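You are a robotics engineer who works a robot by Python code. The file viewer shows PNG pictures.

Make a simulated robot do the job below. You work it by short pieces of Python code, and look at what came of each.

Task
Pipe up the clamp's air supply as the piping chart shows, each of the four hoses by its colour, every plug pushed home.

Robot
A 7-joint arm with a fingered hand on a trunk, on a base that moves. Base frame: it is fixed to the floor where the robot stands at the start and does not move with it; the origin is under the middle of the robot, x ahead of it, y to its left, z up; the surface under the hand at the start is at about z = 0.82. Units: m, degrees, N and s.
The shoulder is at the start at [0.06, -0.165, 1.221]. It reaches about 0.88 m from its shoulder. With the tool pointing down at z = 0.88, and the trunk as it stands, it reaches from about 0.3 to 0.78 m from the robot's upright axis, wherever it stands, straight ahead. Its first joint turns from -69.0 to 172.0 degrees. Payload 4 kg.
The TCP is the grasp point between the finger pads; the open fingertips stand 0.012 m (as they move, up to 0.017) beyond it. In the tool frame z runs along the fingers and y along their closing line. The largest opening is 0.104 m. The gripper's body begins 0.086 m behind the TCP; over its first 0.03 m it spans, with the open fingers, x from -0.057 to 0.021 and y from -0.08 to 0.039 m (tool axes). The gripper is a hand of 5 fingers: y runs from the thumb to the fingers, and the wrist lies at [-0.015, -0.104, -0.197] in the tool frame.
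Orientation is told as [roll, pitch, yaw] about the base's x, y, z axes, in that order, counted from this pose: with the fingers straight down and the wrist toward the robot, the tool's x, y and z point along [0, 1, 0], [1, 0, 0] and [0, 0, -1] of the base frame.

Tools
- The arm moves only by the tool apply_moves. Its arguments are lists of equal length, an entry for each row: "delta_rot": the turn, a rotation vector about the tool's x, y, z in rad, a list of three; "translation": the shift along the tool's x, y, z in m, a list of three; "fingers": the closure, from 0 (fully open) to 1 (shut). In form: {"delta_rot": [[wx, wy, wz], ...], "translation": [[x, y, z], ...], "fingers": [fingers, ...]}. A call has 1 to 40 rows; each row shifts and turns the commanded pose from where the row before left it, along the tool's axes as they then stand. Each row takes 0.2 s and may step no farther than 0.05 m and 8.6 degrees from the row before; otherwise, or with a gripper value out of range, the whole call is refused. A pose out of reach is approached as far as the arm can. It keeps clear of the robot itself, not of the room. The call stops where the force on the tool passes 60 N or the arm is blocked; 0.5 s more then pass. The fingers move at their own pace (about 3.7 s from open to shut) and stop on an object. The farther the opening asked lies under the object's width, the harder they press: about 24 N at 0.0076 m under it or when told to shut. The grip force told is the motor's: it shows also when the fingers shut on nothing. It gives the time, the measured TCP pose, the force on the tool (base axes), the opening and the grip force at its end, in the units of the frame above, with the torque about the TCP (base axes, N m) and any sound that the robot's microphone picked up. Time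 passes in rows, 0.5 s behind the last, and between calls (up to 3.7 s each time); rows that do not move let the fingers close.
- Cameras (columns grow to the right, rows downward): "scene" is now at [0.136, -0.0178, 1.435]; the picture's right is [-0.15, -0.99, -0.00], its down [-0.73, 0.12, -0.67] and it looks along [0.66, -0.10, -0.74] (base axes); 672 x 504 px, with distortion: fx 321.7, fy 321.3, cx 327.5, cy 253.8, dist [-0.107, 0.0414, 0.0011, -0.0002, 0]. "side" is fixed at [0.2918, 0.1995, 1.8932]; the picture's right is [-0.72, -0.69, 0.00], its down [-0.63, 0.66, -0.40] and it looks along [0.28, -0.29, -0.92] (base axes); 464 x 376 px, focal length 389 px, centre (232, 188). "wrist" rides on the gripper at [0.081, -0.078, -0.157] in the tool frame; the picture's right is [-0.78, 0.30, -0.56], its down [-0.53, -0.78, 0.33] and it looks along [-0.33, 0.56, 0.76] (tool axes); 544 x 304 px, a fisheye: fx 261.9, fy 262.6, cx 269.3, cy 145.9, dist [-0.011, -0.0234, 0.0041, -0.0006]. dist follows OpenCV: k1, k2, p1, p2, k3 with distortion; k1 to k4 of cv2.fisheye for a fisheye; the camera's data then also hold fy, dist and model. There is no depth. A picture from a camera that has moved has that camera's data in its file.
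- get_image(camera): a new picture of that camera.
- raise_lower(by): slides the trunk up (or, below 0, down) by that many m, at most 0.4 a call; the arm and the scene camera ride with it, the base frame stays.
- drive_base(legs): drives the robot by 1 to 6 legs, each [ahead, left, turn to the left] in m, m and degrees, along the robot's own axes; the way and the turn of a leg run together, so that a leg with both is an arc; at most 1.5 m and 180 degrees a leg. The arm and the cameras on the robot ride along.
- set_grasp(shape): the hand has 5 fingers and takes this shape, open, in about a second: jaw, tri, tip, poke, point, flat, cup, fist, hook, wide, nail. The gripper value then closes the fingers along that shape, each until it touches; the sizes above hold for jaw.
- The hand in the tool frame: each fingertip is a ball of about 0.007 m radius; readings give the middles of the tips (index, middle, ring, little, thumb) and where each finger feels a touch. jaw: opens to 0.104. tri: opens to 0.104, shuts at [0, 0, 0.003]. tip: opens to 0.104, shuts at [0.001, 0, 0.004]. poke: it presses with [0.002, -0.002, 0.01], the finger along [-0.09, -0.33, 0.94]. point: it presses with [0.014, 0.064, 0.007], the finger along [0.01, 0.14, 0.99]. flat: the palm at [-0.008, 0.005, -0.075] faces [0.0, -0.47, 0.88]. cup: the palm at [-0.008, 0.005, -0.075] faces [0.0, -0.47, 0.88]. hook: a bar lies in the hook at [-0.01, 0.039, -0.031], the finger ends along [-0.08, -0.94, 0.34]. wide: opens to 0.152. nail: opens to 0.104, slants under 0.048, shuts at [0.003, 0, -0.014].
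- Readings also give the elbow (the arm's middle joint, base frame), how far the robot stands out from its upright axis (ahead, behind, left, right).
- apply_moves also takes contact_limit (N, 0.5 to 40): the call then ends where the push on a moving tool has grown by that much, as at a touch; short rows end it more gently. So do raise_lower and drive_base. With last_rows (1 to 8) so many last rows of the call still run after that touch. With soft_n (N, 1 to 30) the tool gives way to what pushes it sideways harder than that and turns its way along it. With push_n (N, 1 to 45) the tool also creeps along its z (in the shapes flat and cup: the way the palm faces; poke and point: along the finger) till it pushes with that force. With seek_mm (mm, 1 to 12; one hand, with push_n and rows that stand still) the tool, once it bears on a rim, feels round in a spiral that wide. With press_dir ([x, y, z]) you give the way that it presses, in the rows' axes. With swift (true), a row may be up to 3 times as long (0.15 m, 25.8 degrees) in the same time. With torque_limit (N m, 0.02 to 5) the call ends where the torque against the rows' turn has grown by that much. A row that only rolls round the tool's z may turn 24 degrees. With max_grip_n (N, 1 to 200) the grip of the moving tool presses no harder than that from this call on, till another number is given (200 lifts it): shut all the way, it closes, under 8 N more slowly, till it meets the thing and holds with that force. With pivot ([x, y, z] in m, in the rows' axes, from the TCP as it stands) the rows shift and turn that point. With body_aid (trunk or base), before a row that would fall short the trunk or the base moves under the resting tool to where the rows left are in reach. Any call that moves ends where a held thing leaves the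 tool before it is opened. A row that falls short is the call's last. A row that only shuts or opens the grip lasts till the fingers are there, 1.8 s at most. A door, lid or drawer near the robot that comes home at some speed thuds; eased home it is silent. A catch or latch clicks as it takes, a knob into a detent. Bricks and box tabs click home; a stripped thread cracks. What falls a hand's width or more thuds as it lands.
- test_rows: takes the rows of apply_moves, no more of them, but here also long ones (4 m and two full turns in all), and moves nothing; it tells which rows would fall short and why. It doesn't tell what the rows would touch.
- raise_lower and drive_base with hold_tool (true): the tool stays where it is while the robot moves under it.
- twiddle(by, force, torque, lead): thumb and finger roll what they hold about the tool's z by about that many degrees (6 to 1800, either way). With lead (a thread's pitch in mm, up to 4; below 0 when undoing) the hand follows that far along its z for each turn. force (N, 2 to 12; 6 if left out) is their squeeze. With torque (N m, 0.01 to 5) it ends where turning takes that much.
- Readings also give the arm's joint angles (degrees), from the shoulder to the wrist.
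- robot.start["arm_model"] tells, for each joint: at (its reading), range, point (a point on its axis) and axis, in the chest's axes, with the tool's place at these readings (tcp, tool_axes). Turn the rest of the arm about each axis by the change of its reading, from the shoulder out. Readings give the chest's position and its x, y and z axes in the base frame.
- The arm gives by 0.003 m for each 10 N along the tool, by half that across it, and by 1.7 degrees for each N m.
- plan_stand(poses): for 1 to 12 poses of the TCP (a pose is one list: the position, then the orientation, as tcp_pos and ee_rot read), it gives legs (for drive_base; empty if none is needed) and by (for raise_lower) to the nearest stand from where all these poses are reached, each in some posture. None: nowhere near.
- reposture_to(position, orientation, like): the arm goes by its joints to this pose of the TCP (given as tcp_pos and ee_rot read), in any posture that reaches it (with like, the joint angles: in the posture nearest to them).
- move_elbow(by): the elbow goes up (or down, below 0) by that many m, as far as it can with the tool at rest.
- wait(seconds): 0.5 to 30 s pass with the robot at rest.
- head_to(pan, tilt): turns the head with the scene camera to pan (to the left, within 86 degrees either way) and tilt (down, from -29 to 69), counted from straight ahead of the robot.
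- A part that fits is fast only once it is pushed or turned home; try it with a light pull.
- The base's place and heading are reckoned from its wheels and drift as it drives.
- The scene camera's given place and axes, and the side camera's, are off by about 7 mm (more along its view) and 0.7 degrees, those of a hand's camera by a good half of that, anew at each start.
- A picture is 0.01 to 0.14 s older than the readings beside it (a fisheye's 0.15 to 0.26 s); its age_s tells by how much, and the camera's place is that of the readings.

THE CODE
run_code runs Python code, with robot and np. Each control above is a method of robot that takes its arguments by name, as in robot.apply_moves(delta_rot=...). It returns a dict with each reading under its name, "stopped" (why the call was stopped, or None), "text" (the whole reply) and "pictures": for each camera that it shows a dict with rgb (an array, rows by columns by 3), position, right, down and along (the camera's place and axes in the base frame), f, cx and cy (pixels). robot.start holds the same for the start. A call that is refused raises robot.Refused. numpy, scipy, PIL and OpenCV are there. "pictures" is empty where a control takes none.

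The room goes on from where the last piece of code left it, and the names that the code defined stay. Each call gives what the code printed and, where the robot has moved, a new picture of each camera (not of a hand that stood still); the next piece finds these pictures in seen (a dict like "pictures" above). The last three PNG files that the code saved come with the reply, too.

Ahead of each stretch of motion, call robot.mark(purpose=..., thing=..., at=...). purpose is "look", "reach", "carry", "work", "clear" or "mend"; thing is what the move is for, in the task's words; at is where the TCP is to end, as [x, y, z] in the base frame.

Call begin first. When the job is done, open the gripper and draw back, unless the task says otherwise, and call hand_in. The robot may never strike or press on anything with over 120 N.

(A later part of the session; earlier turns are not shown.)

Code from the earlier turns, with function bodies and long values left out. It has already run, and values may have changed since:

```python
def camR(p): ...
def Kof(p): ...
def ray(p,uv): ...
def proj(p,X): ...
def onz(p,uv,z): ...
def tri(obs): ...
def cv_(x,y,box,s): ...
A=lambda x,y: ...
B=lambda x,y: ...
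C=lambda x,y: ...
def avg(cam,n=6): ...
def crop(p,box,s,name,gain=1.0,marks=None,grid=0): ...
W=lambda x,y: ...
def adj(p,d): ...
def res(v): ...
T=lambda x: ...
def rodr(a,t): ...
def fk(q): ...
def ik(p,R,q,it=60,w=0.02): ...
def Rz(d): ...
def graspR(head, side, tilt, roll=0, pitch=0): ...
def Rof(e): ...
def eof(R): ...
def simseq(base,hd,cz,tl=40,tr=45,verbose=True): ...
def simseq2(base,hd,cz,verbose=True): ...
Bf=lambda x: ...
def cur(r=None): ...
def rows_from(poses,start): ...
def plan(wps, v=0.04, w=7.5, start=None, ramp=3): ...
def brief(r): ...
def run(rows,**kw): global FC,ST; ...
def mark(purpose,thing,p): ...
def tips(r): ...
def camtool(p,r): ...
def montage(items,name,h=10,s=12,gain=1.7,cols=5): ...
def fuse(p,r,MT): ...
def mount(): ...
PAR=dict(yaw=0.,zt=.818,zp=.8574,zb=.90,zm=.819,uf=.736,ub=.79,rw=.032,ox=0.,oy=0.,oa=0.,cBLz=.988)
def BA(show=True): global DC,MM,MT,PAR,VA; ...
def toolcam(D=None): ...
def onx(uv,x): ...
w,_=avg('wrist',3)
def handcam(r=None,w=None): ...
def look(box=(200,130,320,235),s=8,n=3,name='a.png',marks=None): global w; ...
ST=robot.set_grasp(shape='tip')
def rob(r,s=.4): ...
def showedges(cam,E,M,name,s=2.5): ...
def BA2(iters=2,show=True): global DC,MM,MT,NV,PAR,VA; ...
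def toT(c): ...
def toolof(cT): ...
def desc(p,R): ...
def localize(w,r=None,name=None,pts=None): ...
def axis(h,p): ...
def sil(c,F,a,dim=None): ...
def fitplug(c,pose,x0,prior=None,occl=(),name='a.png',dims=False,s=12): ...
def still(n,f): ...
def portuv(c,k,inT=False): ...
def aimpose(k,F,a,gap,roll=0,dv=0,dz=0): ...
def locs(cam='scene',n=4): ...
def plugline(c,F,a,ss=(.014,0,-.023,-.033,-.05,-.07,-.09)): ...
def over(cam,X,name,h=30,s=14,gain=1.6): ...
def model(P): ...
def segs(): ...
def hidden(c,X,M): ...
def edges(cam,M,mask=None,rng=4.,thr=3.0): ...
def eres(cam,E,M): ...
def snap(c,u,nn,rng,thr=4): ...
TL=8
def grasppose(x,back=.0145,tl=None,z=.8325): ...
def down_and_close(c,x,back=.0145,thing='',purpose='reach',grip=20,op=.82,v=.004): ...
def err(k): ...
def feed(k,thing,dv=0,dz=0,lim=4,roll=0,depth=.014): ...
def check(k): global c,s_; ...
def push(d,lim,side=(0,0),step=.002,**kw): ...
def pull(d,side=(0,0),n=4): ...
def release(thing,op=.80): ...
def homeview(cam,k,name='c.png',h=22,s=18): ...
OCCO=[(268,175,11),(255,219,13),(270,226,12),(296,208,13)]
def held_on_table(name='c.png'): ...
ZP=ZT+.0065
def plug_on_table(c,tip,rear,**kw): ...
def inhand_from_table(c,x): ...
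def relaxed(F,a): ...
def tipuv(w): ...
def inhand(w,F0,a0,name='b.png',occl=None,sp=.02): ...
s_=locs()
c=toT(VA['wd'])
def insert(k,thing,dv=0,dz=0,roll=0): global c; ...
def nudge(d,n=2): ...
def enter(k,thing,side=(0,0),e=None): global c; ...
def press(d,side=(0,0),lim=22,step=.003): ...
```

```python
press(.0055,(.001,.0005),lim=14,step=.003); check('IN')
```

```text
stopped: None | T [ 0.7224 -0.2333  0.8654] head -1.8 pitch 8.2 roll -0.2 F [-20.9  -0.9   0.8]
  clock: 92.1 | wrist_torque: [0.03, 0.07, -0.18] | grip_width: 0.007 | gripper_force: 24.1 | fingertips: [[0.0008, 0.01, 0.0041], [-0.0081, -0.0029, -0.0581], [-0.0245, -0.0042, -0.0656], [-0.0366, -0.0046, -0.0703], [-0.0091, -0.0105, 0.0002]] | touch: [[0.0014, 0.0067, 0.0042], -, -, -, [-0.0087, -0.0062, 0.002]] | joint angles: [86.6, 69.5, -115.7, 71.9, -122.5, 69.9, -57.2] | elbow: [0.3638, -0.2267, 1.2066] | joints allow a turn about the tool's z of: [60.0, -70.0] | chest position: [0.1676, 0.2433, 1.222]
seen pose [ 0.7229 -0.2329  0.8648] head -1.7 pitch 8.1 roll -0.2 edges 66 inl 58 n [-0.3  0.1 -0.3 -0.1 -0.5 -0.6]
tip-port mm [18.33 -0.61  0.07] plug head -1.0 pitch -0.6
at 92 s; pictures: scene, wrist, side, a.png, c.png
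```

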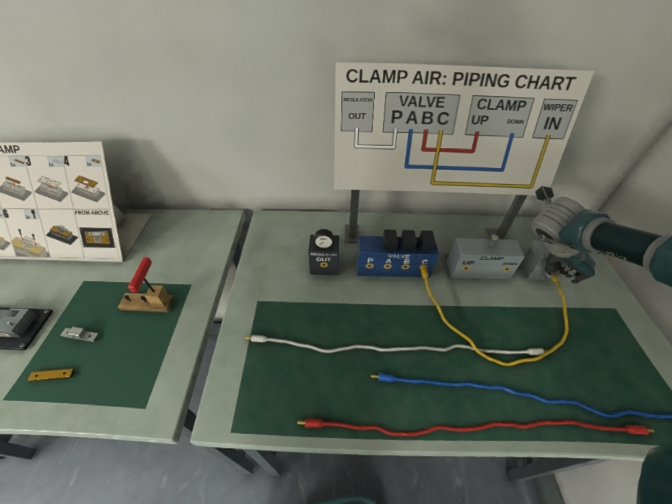

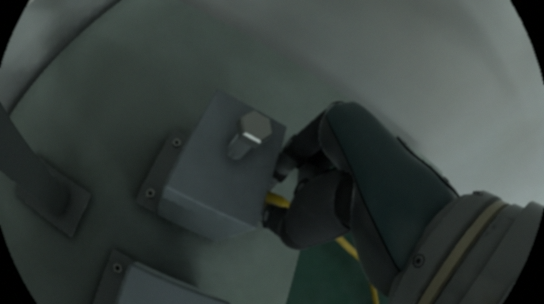

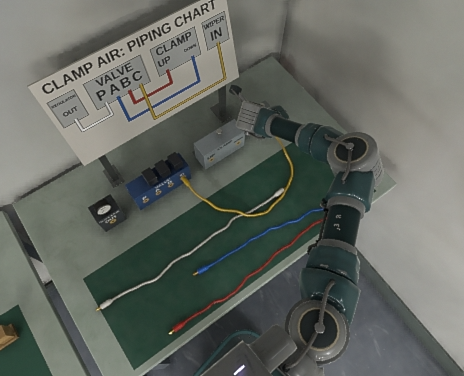

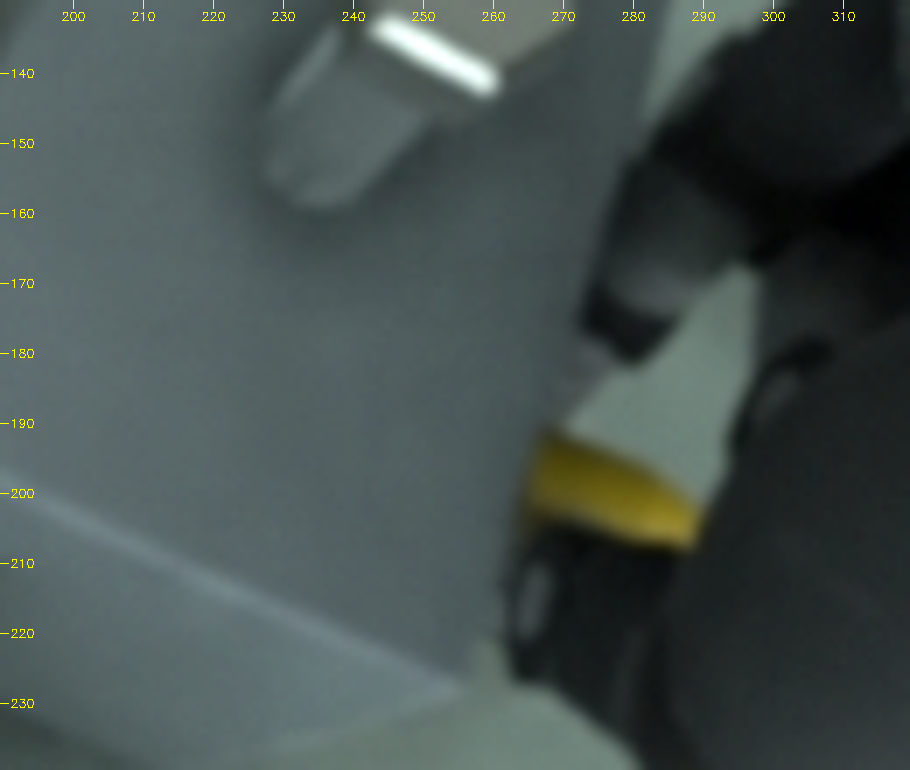

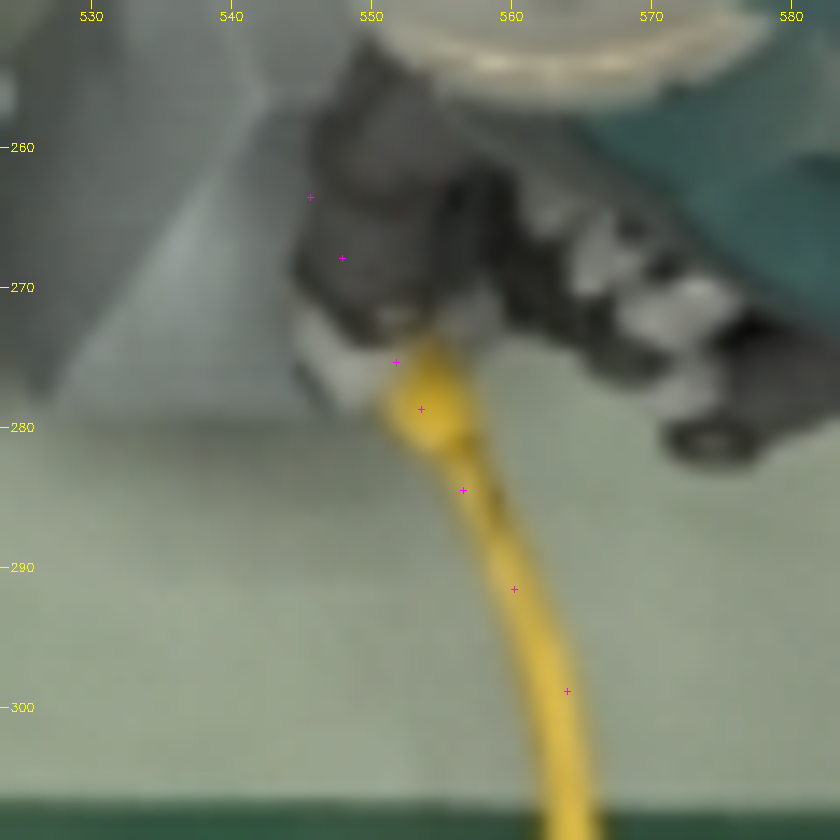

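```python
def seq(poses,fing,start,**kw):
    dr,tr=rows_from(poses,start); return run(dict(delta_rot=dr,translation=tr,fingers=list(fing)),**kw)
p,R=toolof(c)
mark('mend','yellow hose, plug in wiper IN',p+[-.012,0,0])
d1=np.array([-.013,-.002,0]); d2=np.array([-.0245,-.002,0])
seq([(p+d1/2,R),(p+d1,R),(p+d1,R),(p+(d1+d2)/2,Rz(-3)@R),(p+d2,Rz(-6)@R)],[1,1,.83,.83,.83],(p,R))
check('IN'); homeview(s_,'IN','b.png');
```

```text
stopped: None | T [ 0.7092 -0.2317  0.865 ] head -7.1 pitch 8.6 roll -0.0 F [-0.6  0.3  0.1]
  clock: 94.2 | wrist_torque: [0.01, -0.03, 0.0] | grip_width: 0.0192 | gripper_force: 0.0 | fingertips: [[0.001, 0.0159, 0.0042], [-0.0096, -0.0054, -0.049], [-0.0262, -0.007, -0.056], [-0.0358, -0.0076, -0.0633], [-0.0014, -0.0171, 0.0034]] | joint angles: [86.7, 71.1, -115.0, 75.0, -122.6, 73.8, -51.5] | elbow: [0.3565, -0.2319, 1.2063] | joints allow a turn about the tool's z of: [70.0, -80.0] | chest position: [0.1704, 0.2434, 1.2215]
seen pose [ 0.7104 -0.2315  0.8648] head -7.2 pitch 8.7 roll 0.0 edges 79 inl 59 n [-1.1 -0.6  0.4  0.4 -1.2  0.1]
tip-port mm [ 5.95 -2.1   0.44] plug head -6.4 pitch -0.1
at 94 s; pictures: scene, wrist, side, a.png, c.png, b.png
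```

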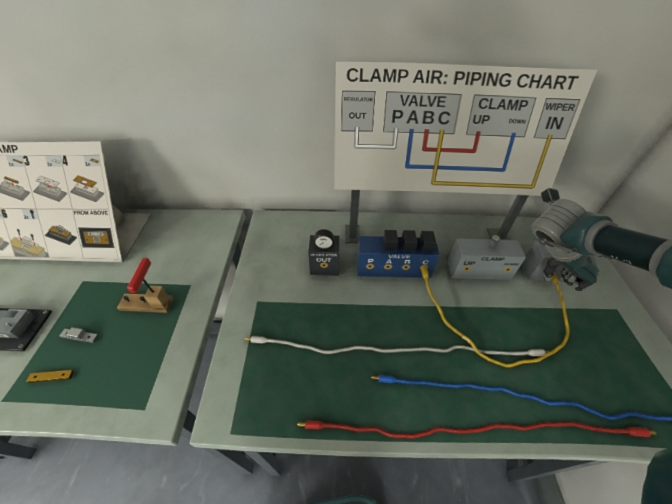

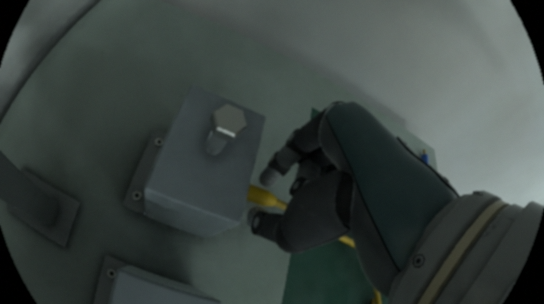

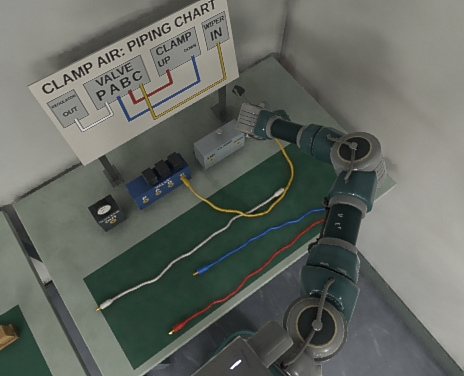

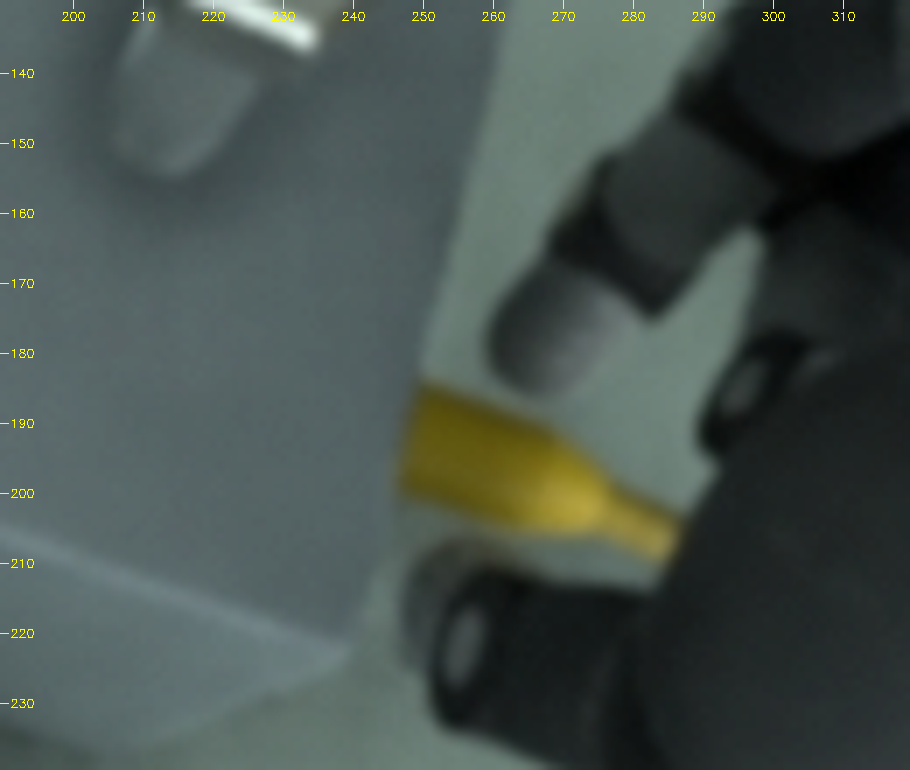

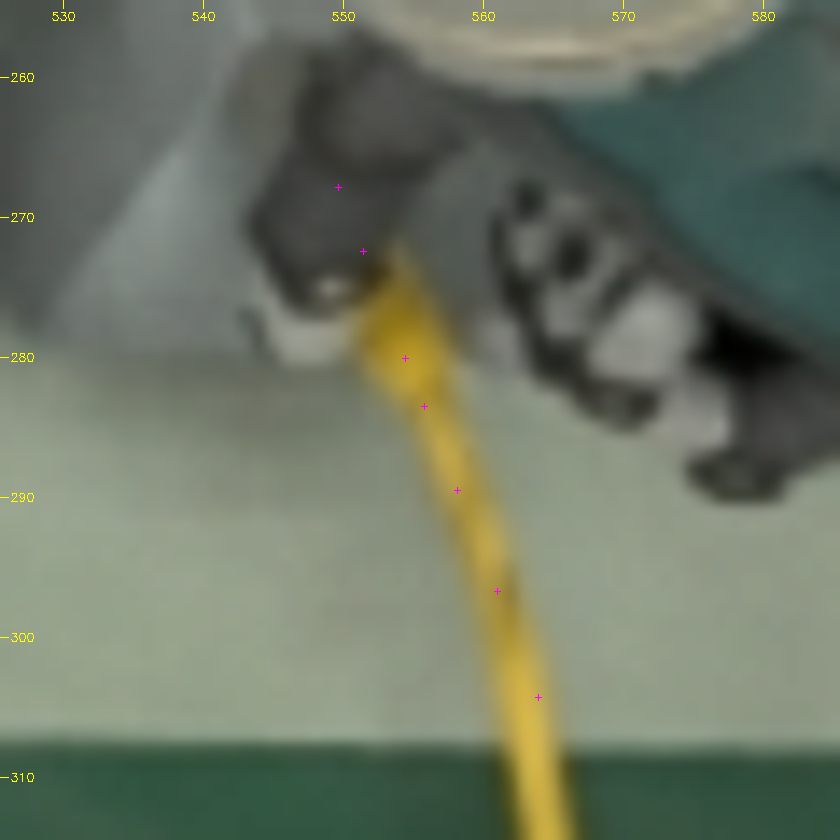

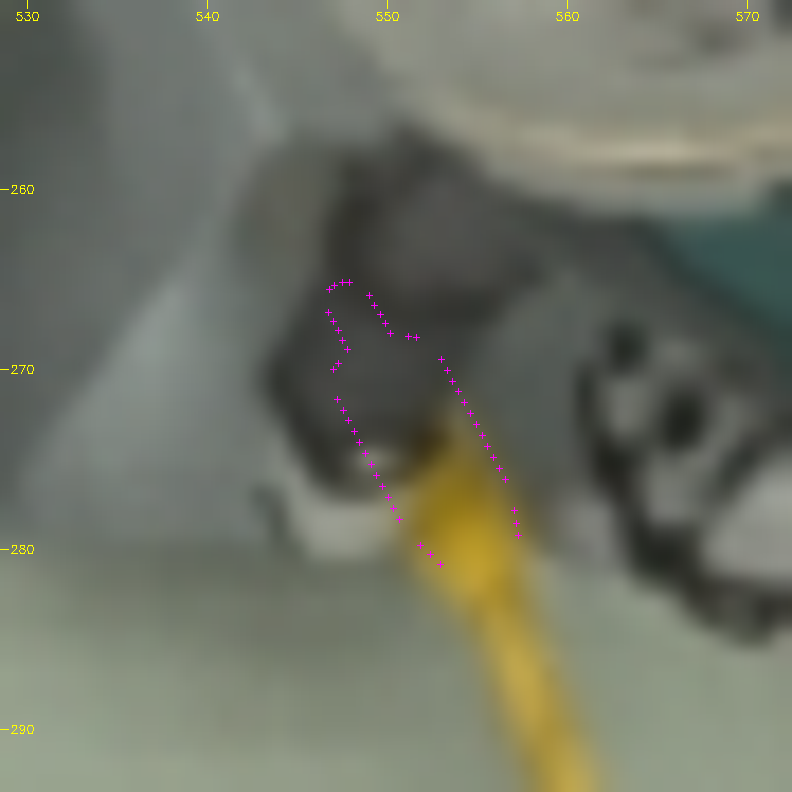

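```python
cc=toT(VA['wb']); print('wb',[onz(cc,uv,ZP) for uv in ((235,194.3),(262.3,207.3),(271,212))])
def seated(cam,k,occl=(),name='b.png',g0=.002,s=12):
    X=T(MM[k]); u0=proj(cam,X+[.006,0,0]); r0=np.linalg.norm(proj(cam,X+[-.004,0,0])-u0)
    x=fitplug(cam,lambda x:(X+[-x[0],x[1],0],axis(x[2]*57.3,0)),[g0,0,0],prior=lambda x:x/np.array([.02,.001,.03]),occl=list(occl)+[(*u0,r0*1.2)],name=name,s=s); print(k,'gap mm %.1f dv %.1f yaw %.1f'%(x[0]*1e3,x[1]*1e3,x[2]*57.3)); return x
seated(c,'IN',occl=[(238,188,13)],g0=.004)
print([onz(c,uv,.859) for uv in ((266.5,198.5),(276,202.3))],T(MM['IN']))
plug_on_table(cc,(220,185.5),(271,212),occl=OCCO,name='a.png');
```

```text
wb [array([ 0.6438, -0.1424,  0.827 ]), array([ 0.6185, -0.1375,  0.827 ]), array([ 0.61  , -0.1352,  0.827 ])]
IN gap mm 2.3 dv 0.2 yaw 0.2
[array([ 0.7058, -0.2306,  0.859 ]), array([ 0.6973, -0.2302,  0.859 ])] [ 0.7355 -0.2308  0.8591]
plug front u,v,head [  0.6439  -0.1419 -13.4937]
at 94 s; pictures: b.png, a.png
```

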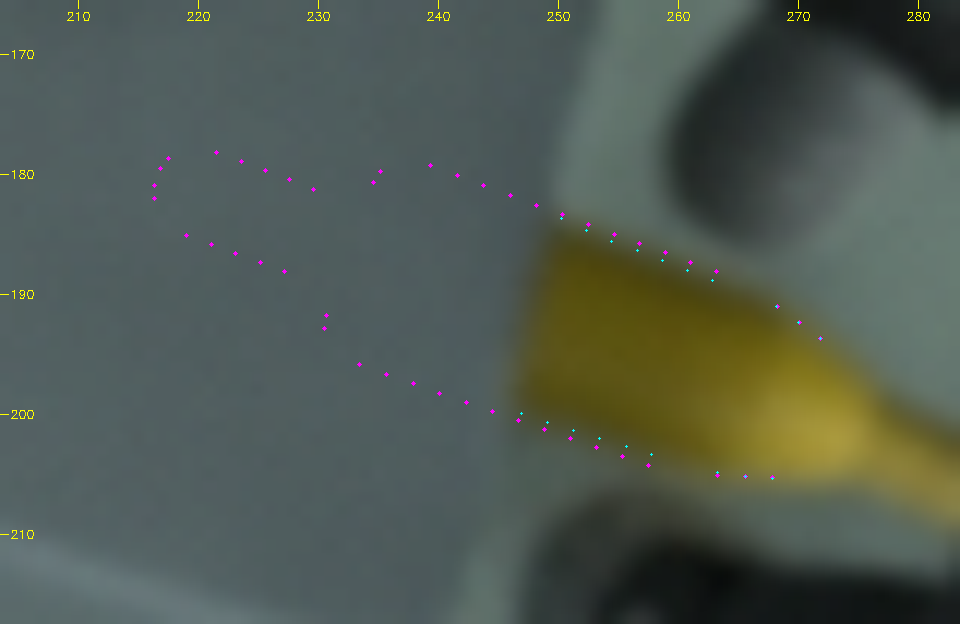

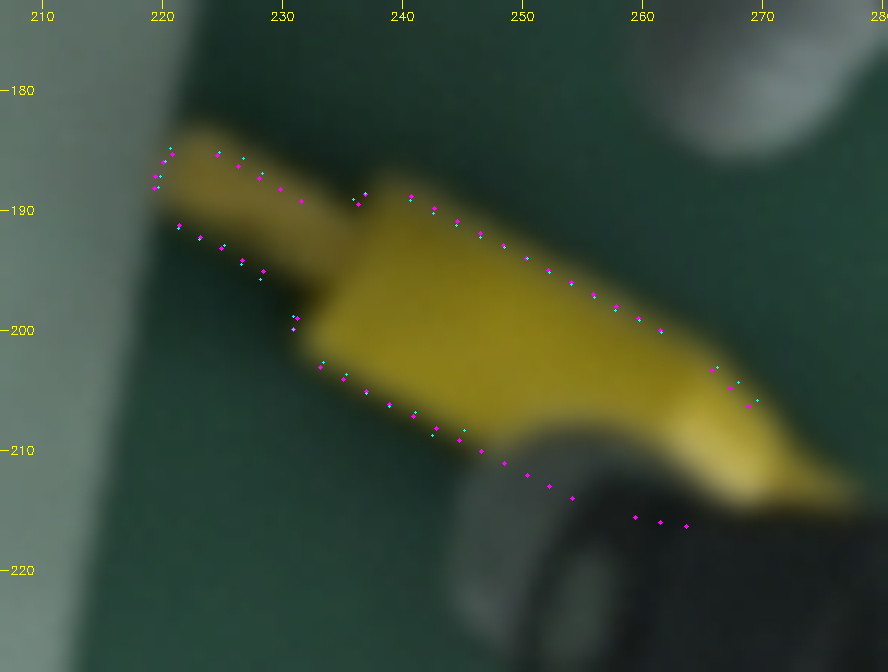

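```python
def press(d,side=(0,0),yaw=0,lim=26,step=.004):
    p,R=toolof(c); nrm=axis(np.degrees(PAR['yaw']),0); n=int(np.ceil(abs(d)/step))
    return seq([(p+(nrm*d+np.array([0,*side]))*(i+1)/n,Rz(yaw*(i+1)/n)@R) for i in range(n)],[1.]*n,(p,R),contact_limit=lim,max_grip_n=200)
mark('work','yellow hose, plug into wiper IN',toolof(c)[0]+[.005,0,0])
run(still(1,1.),max_grip_n=200)
press(.015,(.001,0),yaw=-6); check('IN')
```

```text
stopped: None | T [ 0.7092 -0.2296  0.8653] head -7.1 pitch 8.5 roll -0.1 F [-1.   0.6  1.8]
  clock: 95.8 | mean force: [-0.15, 0.32, 0.57] | wrist_torque: [-0.01, 0.0, 0.01] | grip_width: 0.0075 | gripper_force: 23.9 | fingertips: [[0.0014, 0.0101, 0.0035], [-0.0093, -0.0033, -0.0542], [-0.0244, -0.0071, -0.0623], [-0.0365, -0.0075, -0.0669], [-0.001, -0.0095, 0.0017]] | touch: [[0.0014, 0.0071, 0.005], -, -, -, [-0.0005, -0.0049, 0.004]] | joint angles: [86.8, 71.2, -115.0, 75.2, -122.6, 73.9, -51.5] | elbow: [0.3565, -0.2319, 1.2063] | joints allow a turn about the tool's z of: [70.0, -80.0] | chest position: [0.1702, 0.2436, 1.2215]
stopped: None | T [ 0.7149 -0.2317  0.8659] head -13.6 pitch 8.2 roll -0.1 F [-15.7   1.8   2.8]
  clock: 97.0 | wrist_torque: [-0.02, 0.05, -0.07] | grip_width: 0.0075 | gripper_force: 23.7 | fingertips: [[0.0014, 0.0101, 0.0035], [-0.0092, -0.0016, -0.0589], [-0.0251, -0.004, -0.0658], [-0.0371, -0.006, -0.0716], [-0.0058, -0.0089, 0.0016]] | touch: [[0.0002, 0.0066, 0.0041], -, -, -, [-0.0051, -0.0041, 0.0025]] | joint angles: [85.5, 67.0, -114.2, 68.8, -118.8, 76.8, -49.5] | elbow: [0.3778, -0.2218, 1.1995] | joints allow a turn about the tool's z of: [50.0, -90.0] | chest position: [0.1681, 0.2454, 1.222]
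seen pose [ 0.7145 -0.2319  0.8656] head -13.5 pitch 8.2 roll -0.1 edges 54 inl 44 n [ 0.4  0.1  0.9  0.8  0.1 -1.2]
tip-port mm [ 9.63 -5.89  0.89] plug head -12.7 pitch -0.6
at 97 s; pictures: scene, wrist, side, a.png, c.png
```

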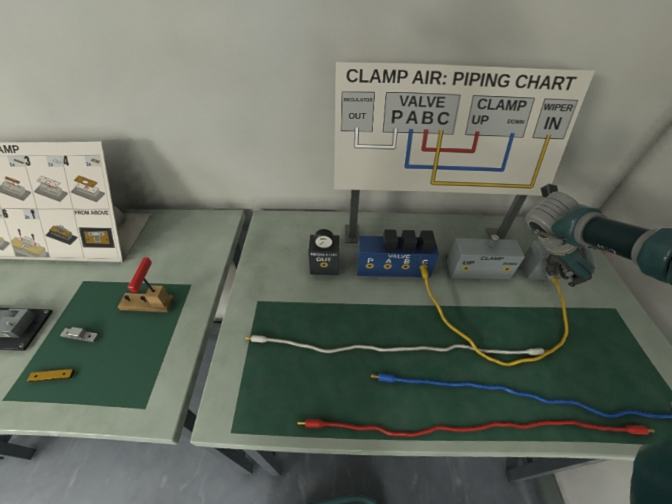

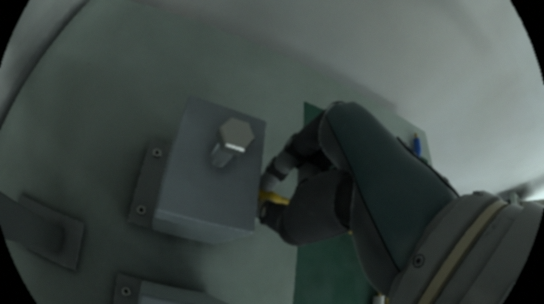

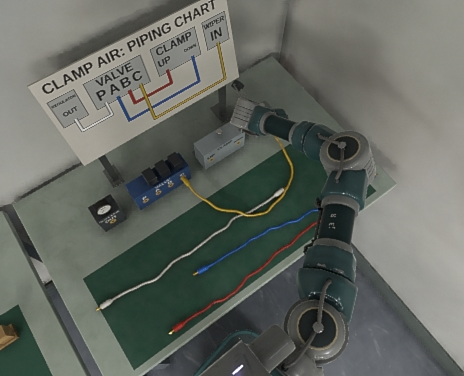

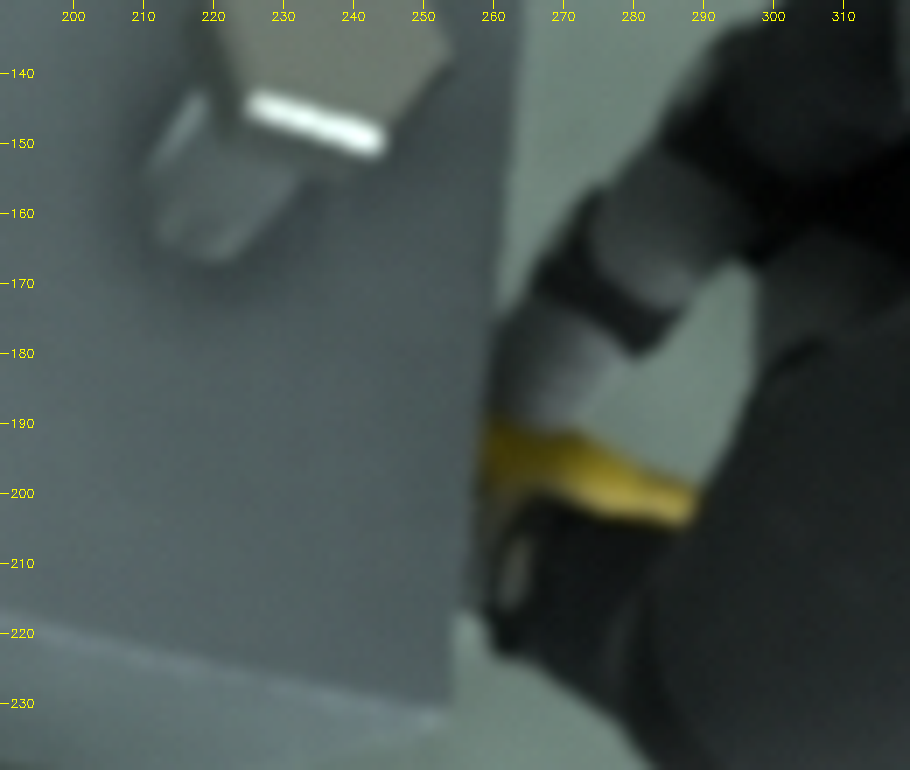

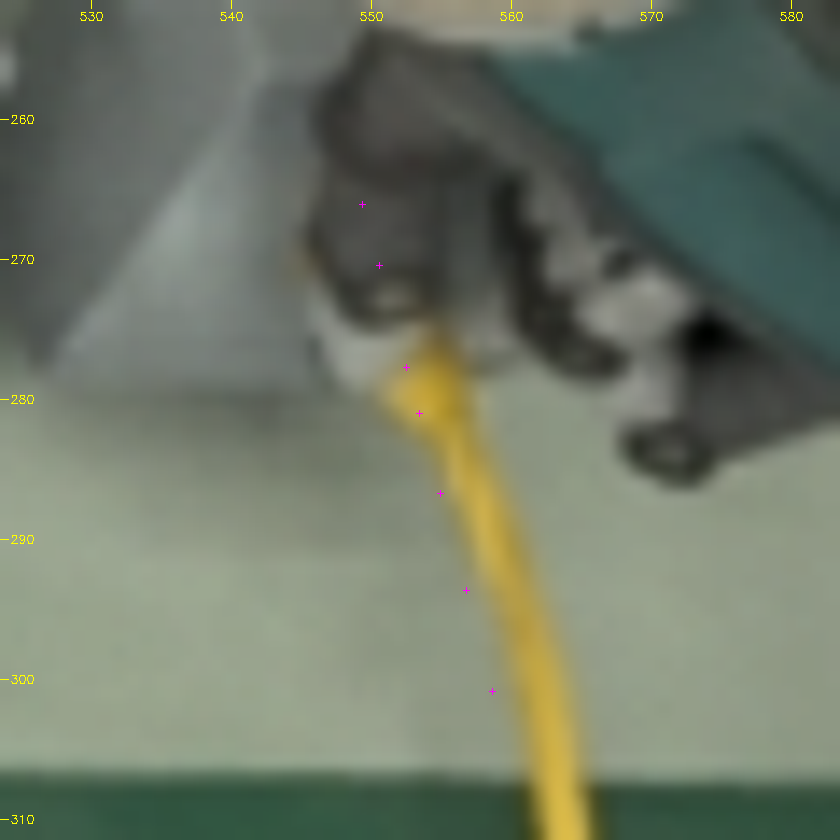

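```python
press(.007,(.0015,.0005),yaw=-6); check('IN')
```

```text
stopped: None | T [ 0.7253 -0.2302  0.8697] head -19.7 pitch 8.4 roll -0.3 F [-11.4  -1.7   7.8]
  clock: 98.0 | wrist_torque: [-0.02, 0.15, -0.09] | grip_width: 0.0078 | gripper_force: 21.2 | fingertips: [[0.0018, 0.0093, 0.0035], [-0.0092, -0.0016, -0.0589], [-0.0251, -0.004, -0.0658], [-0.0371, -0.006, -0.0716], [-0.008, -0.0006, -0.0005]] | touch: [[-0.0016, 0.0063, 0.0081], -, -, -, [-0.0079, -0.002, 0.0061]] | joint angles: [84.7, 63.1, -113.2, 62.8, -115.7, 79.8, -47.4] | elbow: [0.3992, -0.2124, 1.1973] | joints allow a turn about the tool's z of: [40.0, -90.0] | chest position: [0.1683, 0.2453, 1.2221] | heard: snap
seen pose [ 0.7245 -0.2312  0.8678] head -19.7 pitch 8.3 roll -0.4 edges 45 inl 27 n [0.  0.3 1.5 0.5 1.3 0.6]
tip-port mm [18.9  -8.52  3.22] plug head -18.6 pitch -0.4
at 98 s; pictures: scene, wrist, side, a.png, c.png
```

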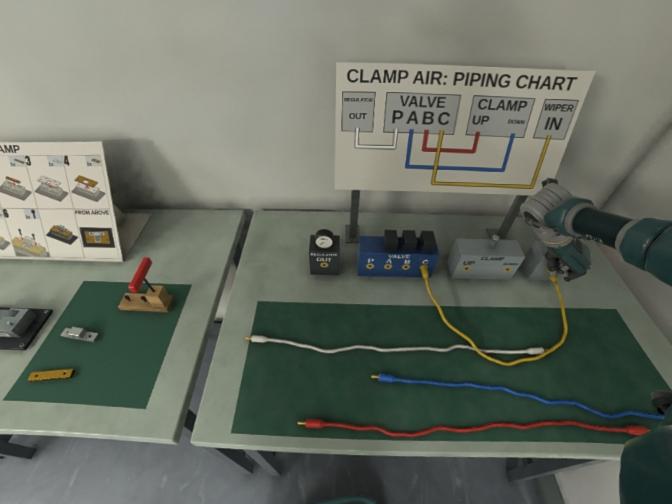

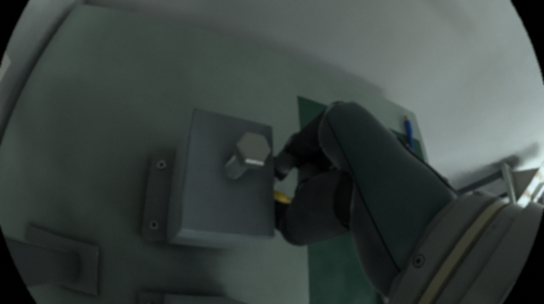

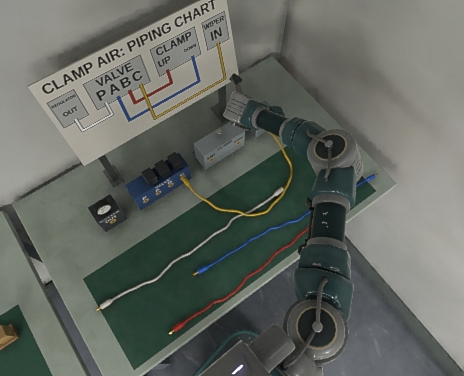

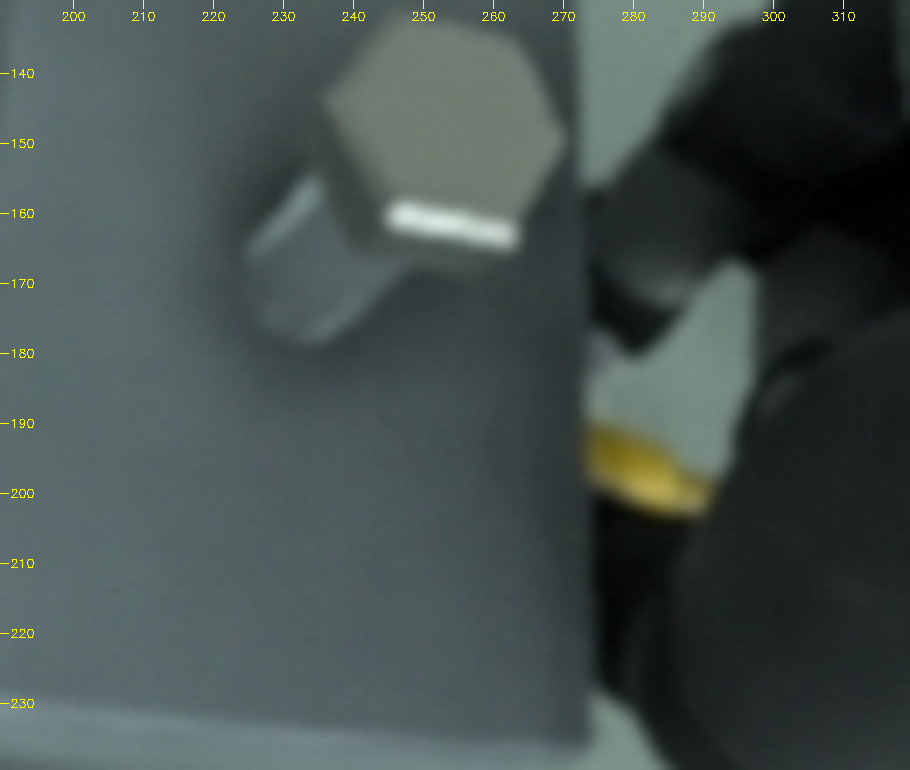

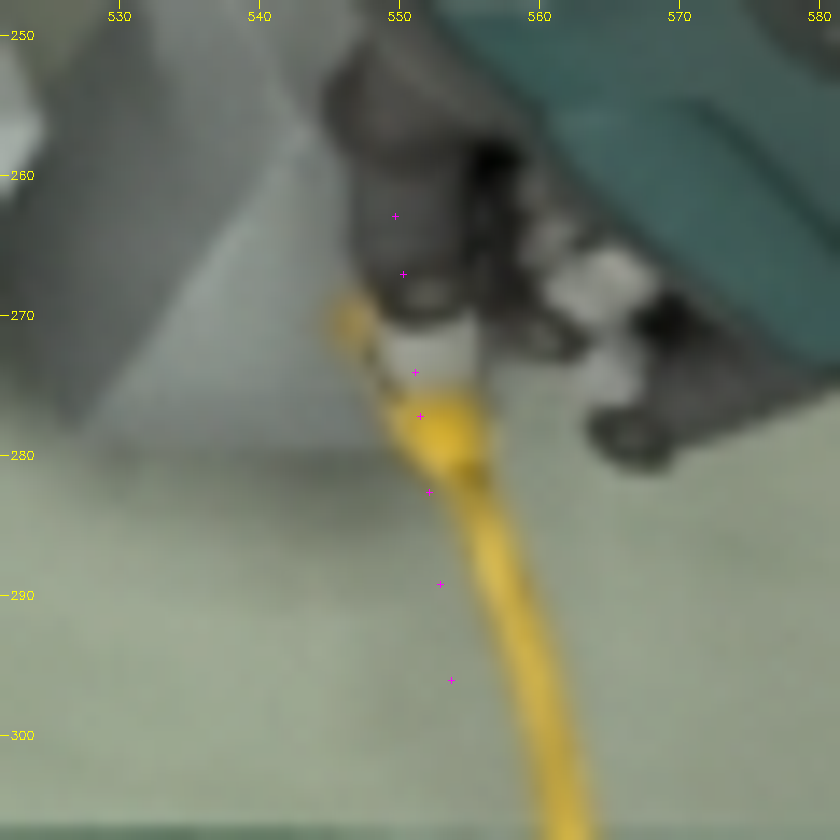

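```python
p,R=toolof(c); mark('work','yellow hose, light pull at wiper IN',p+[-.006,0,0])
d=np.array([-.0125,-.0015,0])
seq([(p+d*s,Rz(6*s)@R) for s in (.33,.67,1)],[1]*3,(p,R)); check('IN')
```

```text
stopped: None | T [ 0.7224 -0.23    0.8698] head -13.1 pitch 9.1 roll -0.3 F [ 3.1 -2.3  9. ]
  clock: 99.2 | wrist_torque: [-0.04, -0.01, 0.05] | grip_width: 0.0068 | gripper_force: 23.7 | fingertips: [[0.0023, 0.0074, 0.0019], [-0.0092, -0.0016, -0.0589], [-0.025, -0.0041, -0.0655], [-0.0371, -0.006, -0.0716], [-0.0052, -0.0019, -0.0002]] | touch: [[-0.0037, 0.0067, 0.0077], -, -, -, [-0.0046, -0.003, 0.0074]] | joint angles: [85.8, 67.4, -113.6, 69.6, -119.8, 76.9, -49.0] | elbow: [0.3792, -0.2212, 1.2031] | joints allow a turn about the tool's z of: [50.0, -90.0] | chest position: [0.1712, 0.2447, 1.2208]
seen pose [ 0.7232 -0.2301  0.8696] head -13.1 pitch 9.1 roll -0.2 edges 42 inl 35 n [-0.6 -0.5 -0.2  0.5 -0.9  0.8]
tip-port mm [18.38 -3.93  5.41] plug head -12.3 pitch 0.4
at 99 s; pictures: scene, wrist, side, a.png, c.png
```

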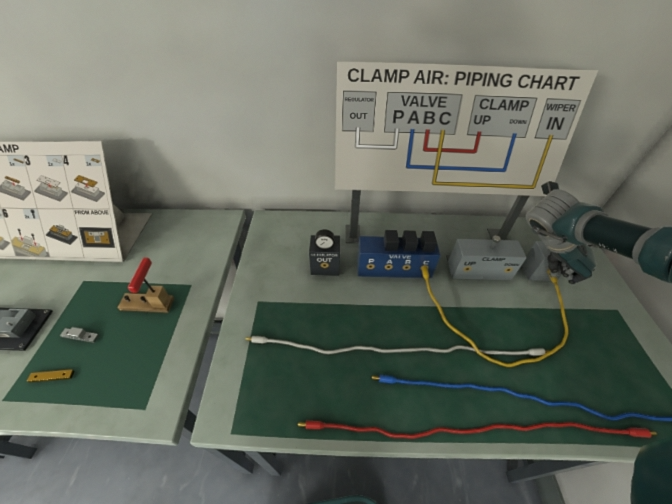

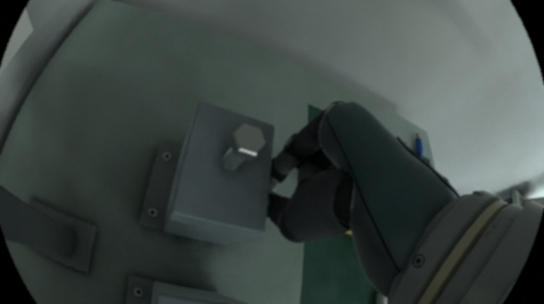

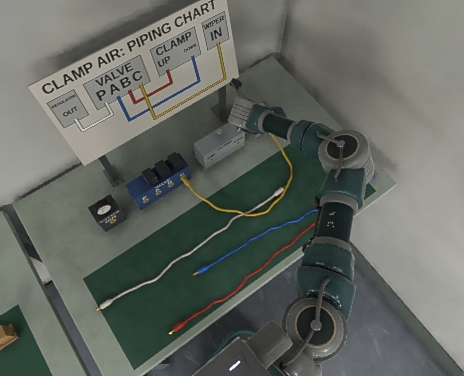

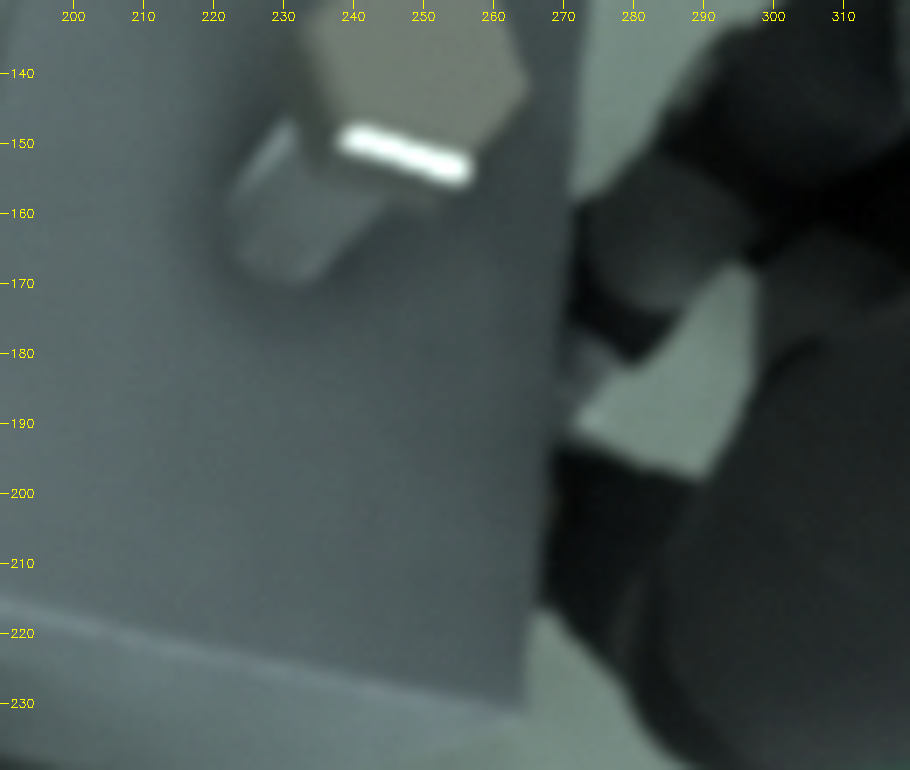

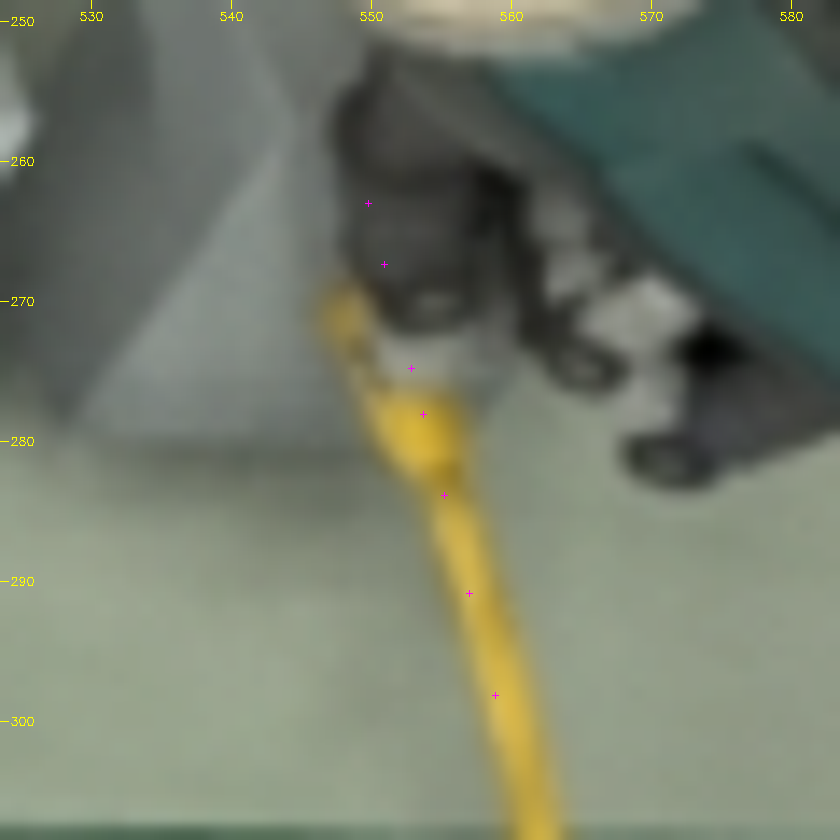

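```python
release('yellow hose, plug in wiper IN',.79)
p,R=cur(); tg=[.665,-.225,.895]
rows,_=plan([(p+[-.010,0,.02],R,.79),(tg,graspR(0,1,TL),.79)],v=.02,w=5,start=(p,R),ramp=2)
mark('clear','yellow hose, plug in wiper IN',tg); run(rows)
look((130,110,260,230),8); c=localize(w); s_=locs(); homeview(c,'IN','b.png',h=35,s=12); homeview(s_,'IN');
```

```text
stopped: None | T [ 0.7221 -0.2309  0.8726] head -13.3 pitch 9.0 roll -0.2 F [-0.2 -0.3 -1. ]
  clock: 101.4 | mean force: [-0.29, -0.14, 0.2] | wrist_torque: [-0.01, 0.01, 0.0] | grip_width: 0.0219 | gripper_force: 0.0 | fingertips: [[0.0, 0.0175, 0.0039], [-0.0097, -0.0034, -0.047], [-0.0248, -0.0062, -0.0549], [-0.0376, -0.0079, -0.062], [-0.0007, -0.0188, 0.0029]] | joint angles: [86.3, 67.6, -113.5, 70.0, -119.8, 77.5, -49.2] | elbow: [0.3756, -0.2235, 1.2056] | joints allow a turn about the tool's z of: [50.0, -90.0] | chest position: [0.1715, 0.243, 1.2209]
stopped: None | T [ 0.6617 -0.2232  0.888 ] head -0.1 pitch 7.9 roll -0.0 F [ 0.1 -0.2 -0.7]
  clock: 103.1 | wrist_torque: [-0.01, 0.03, -0.01] | grip_width: 0.0223 | gripper_force: 0.0 | fingertips: [[0.0, 0.0175, 0.0039], [-0.0097, -0.0034, -0.047], [-0.0248, -0.0062, -0.0549], [-0.0376, -0.0079, -0.062], [-0.0007, -0.0188, 0.0029]] | joint angles: [89.6, 82.4, -113.4, 91.1, -129.2, 76.7, -55.0] | elbow: [0.2954, -0.2483, 1.2146] | joints allow a turn about the tool's z of: [120.0, -70.0] | chest position: [0.1711, 0.2436, 1.2219]
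seen pose [ 0.6627 -0.2241  0.8873] head -0.0 pitch 8.0 roll -0.1 edges 99 inl 93 n [-0.3 -0.5  0.9  1.4 -0.4  0.2]
at 103 s; pictures: scene, wrist, side, a.png, b.png, c.png
```

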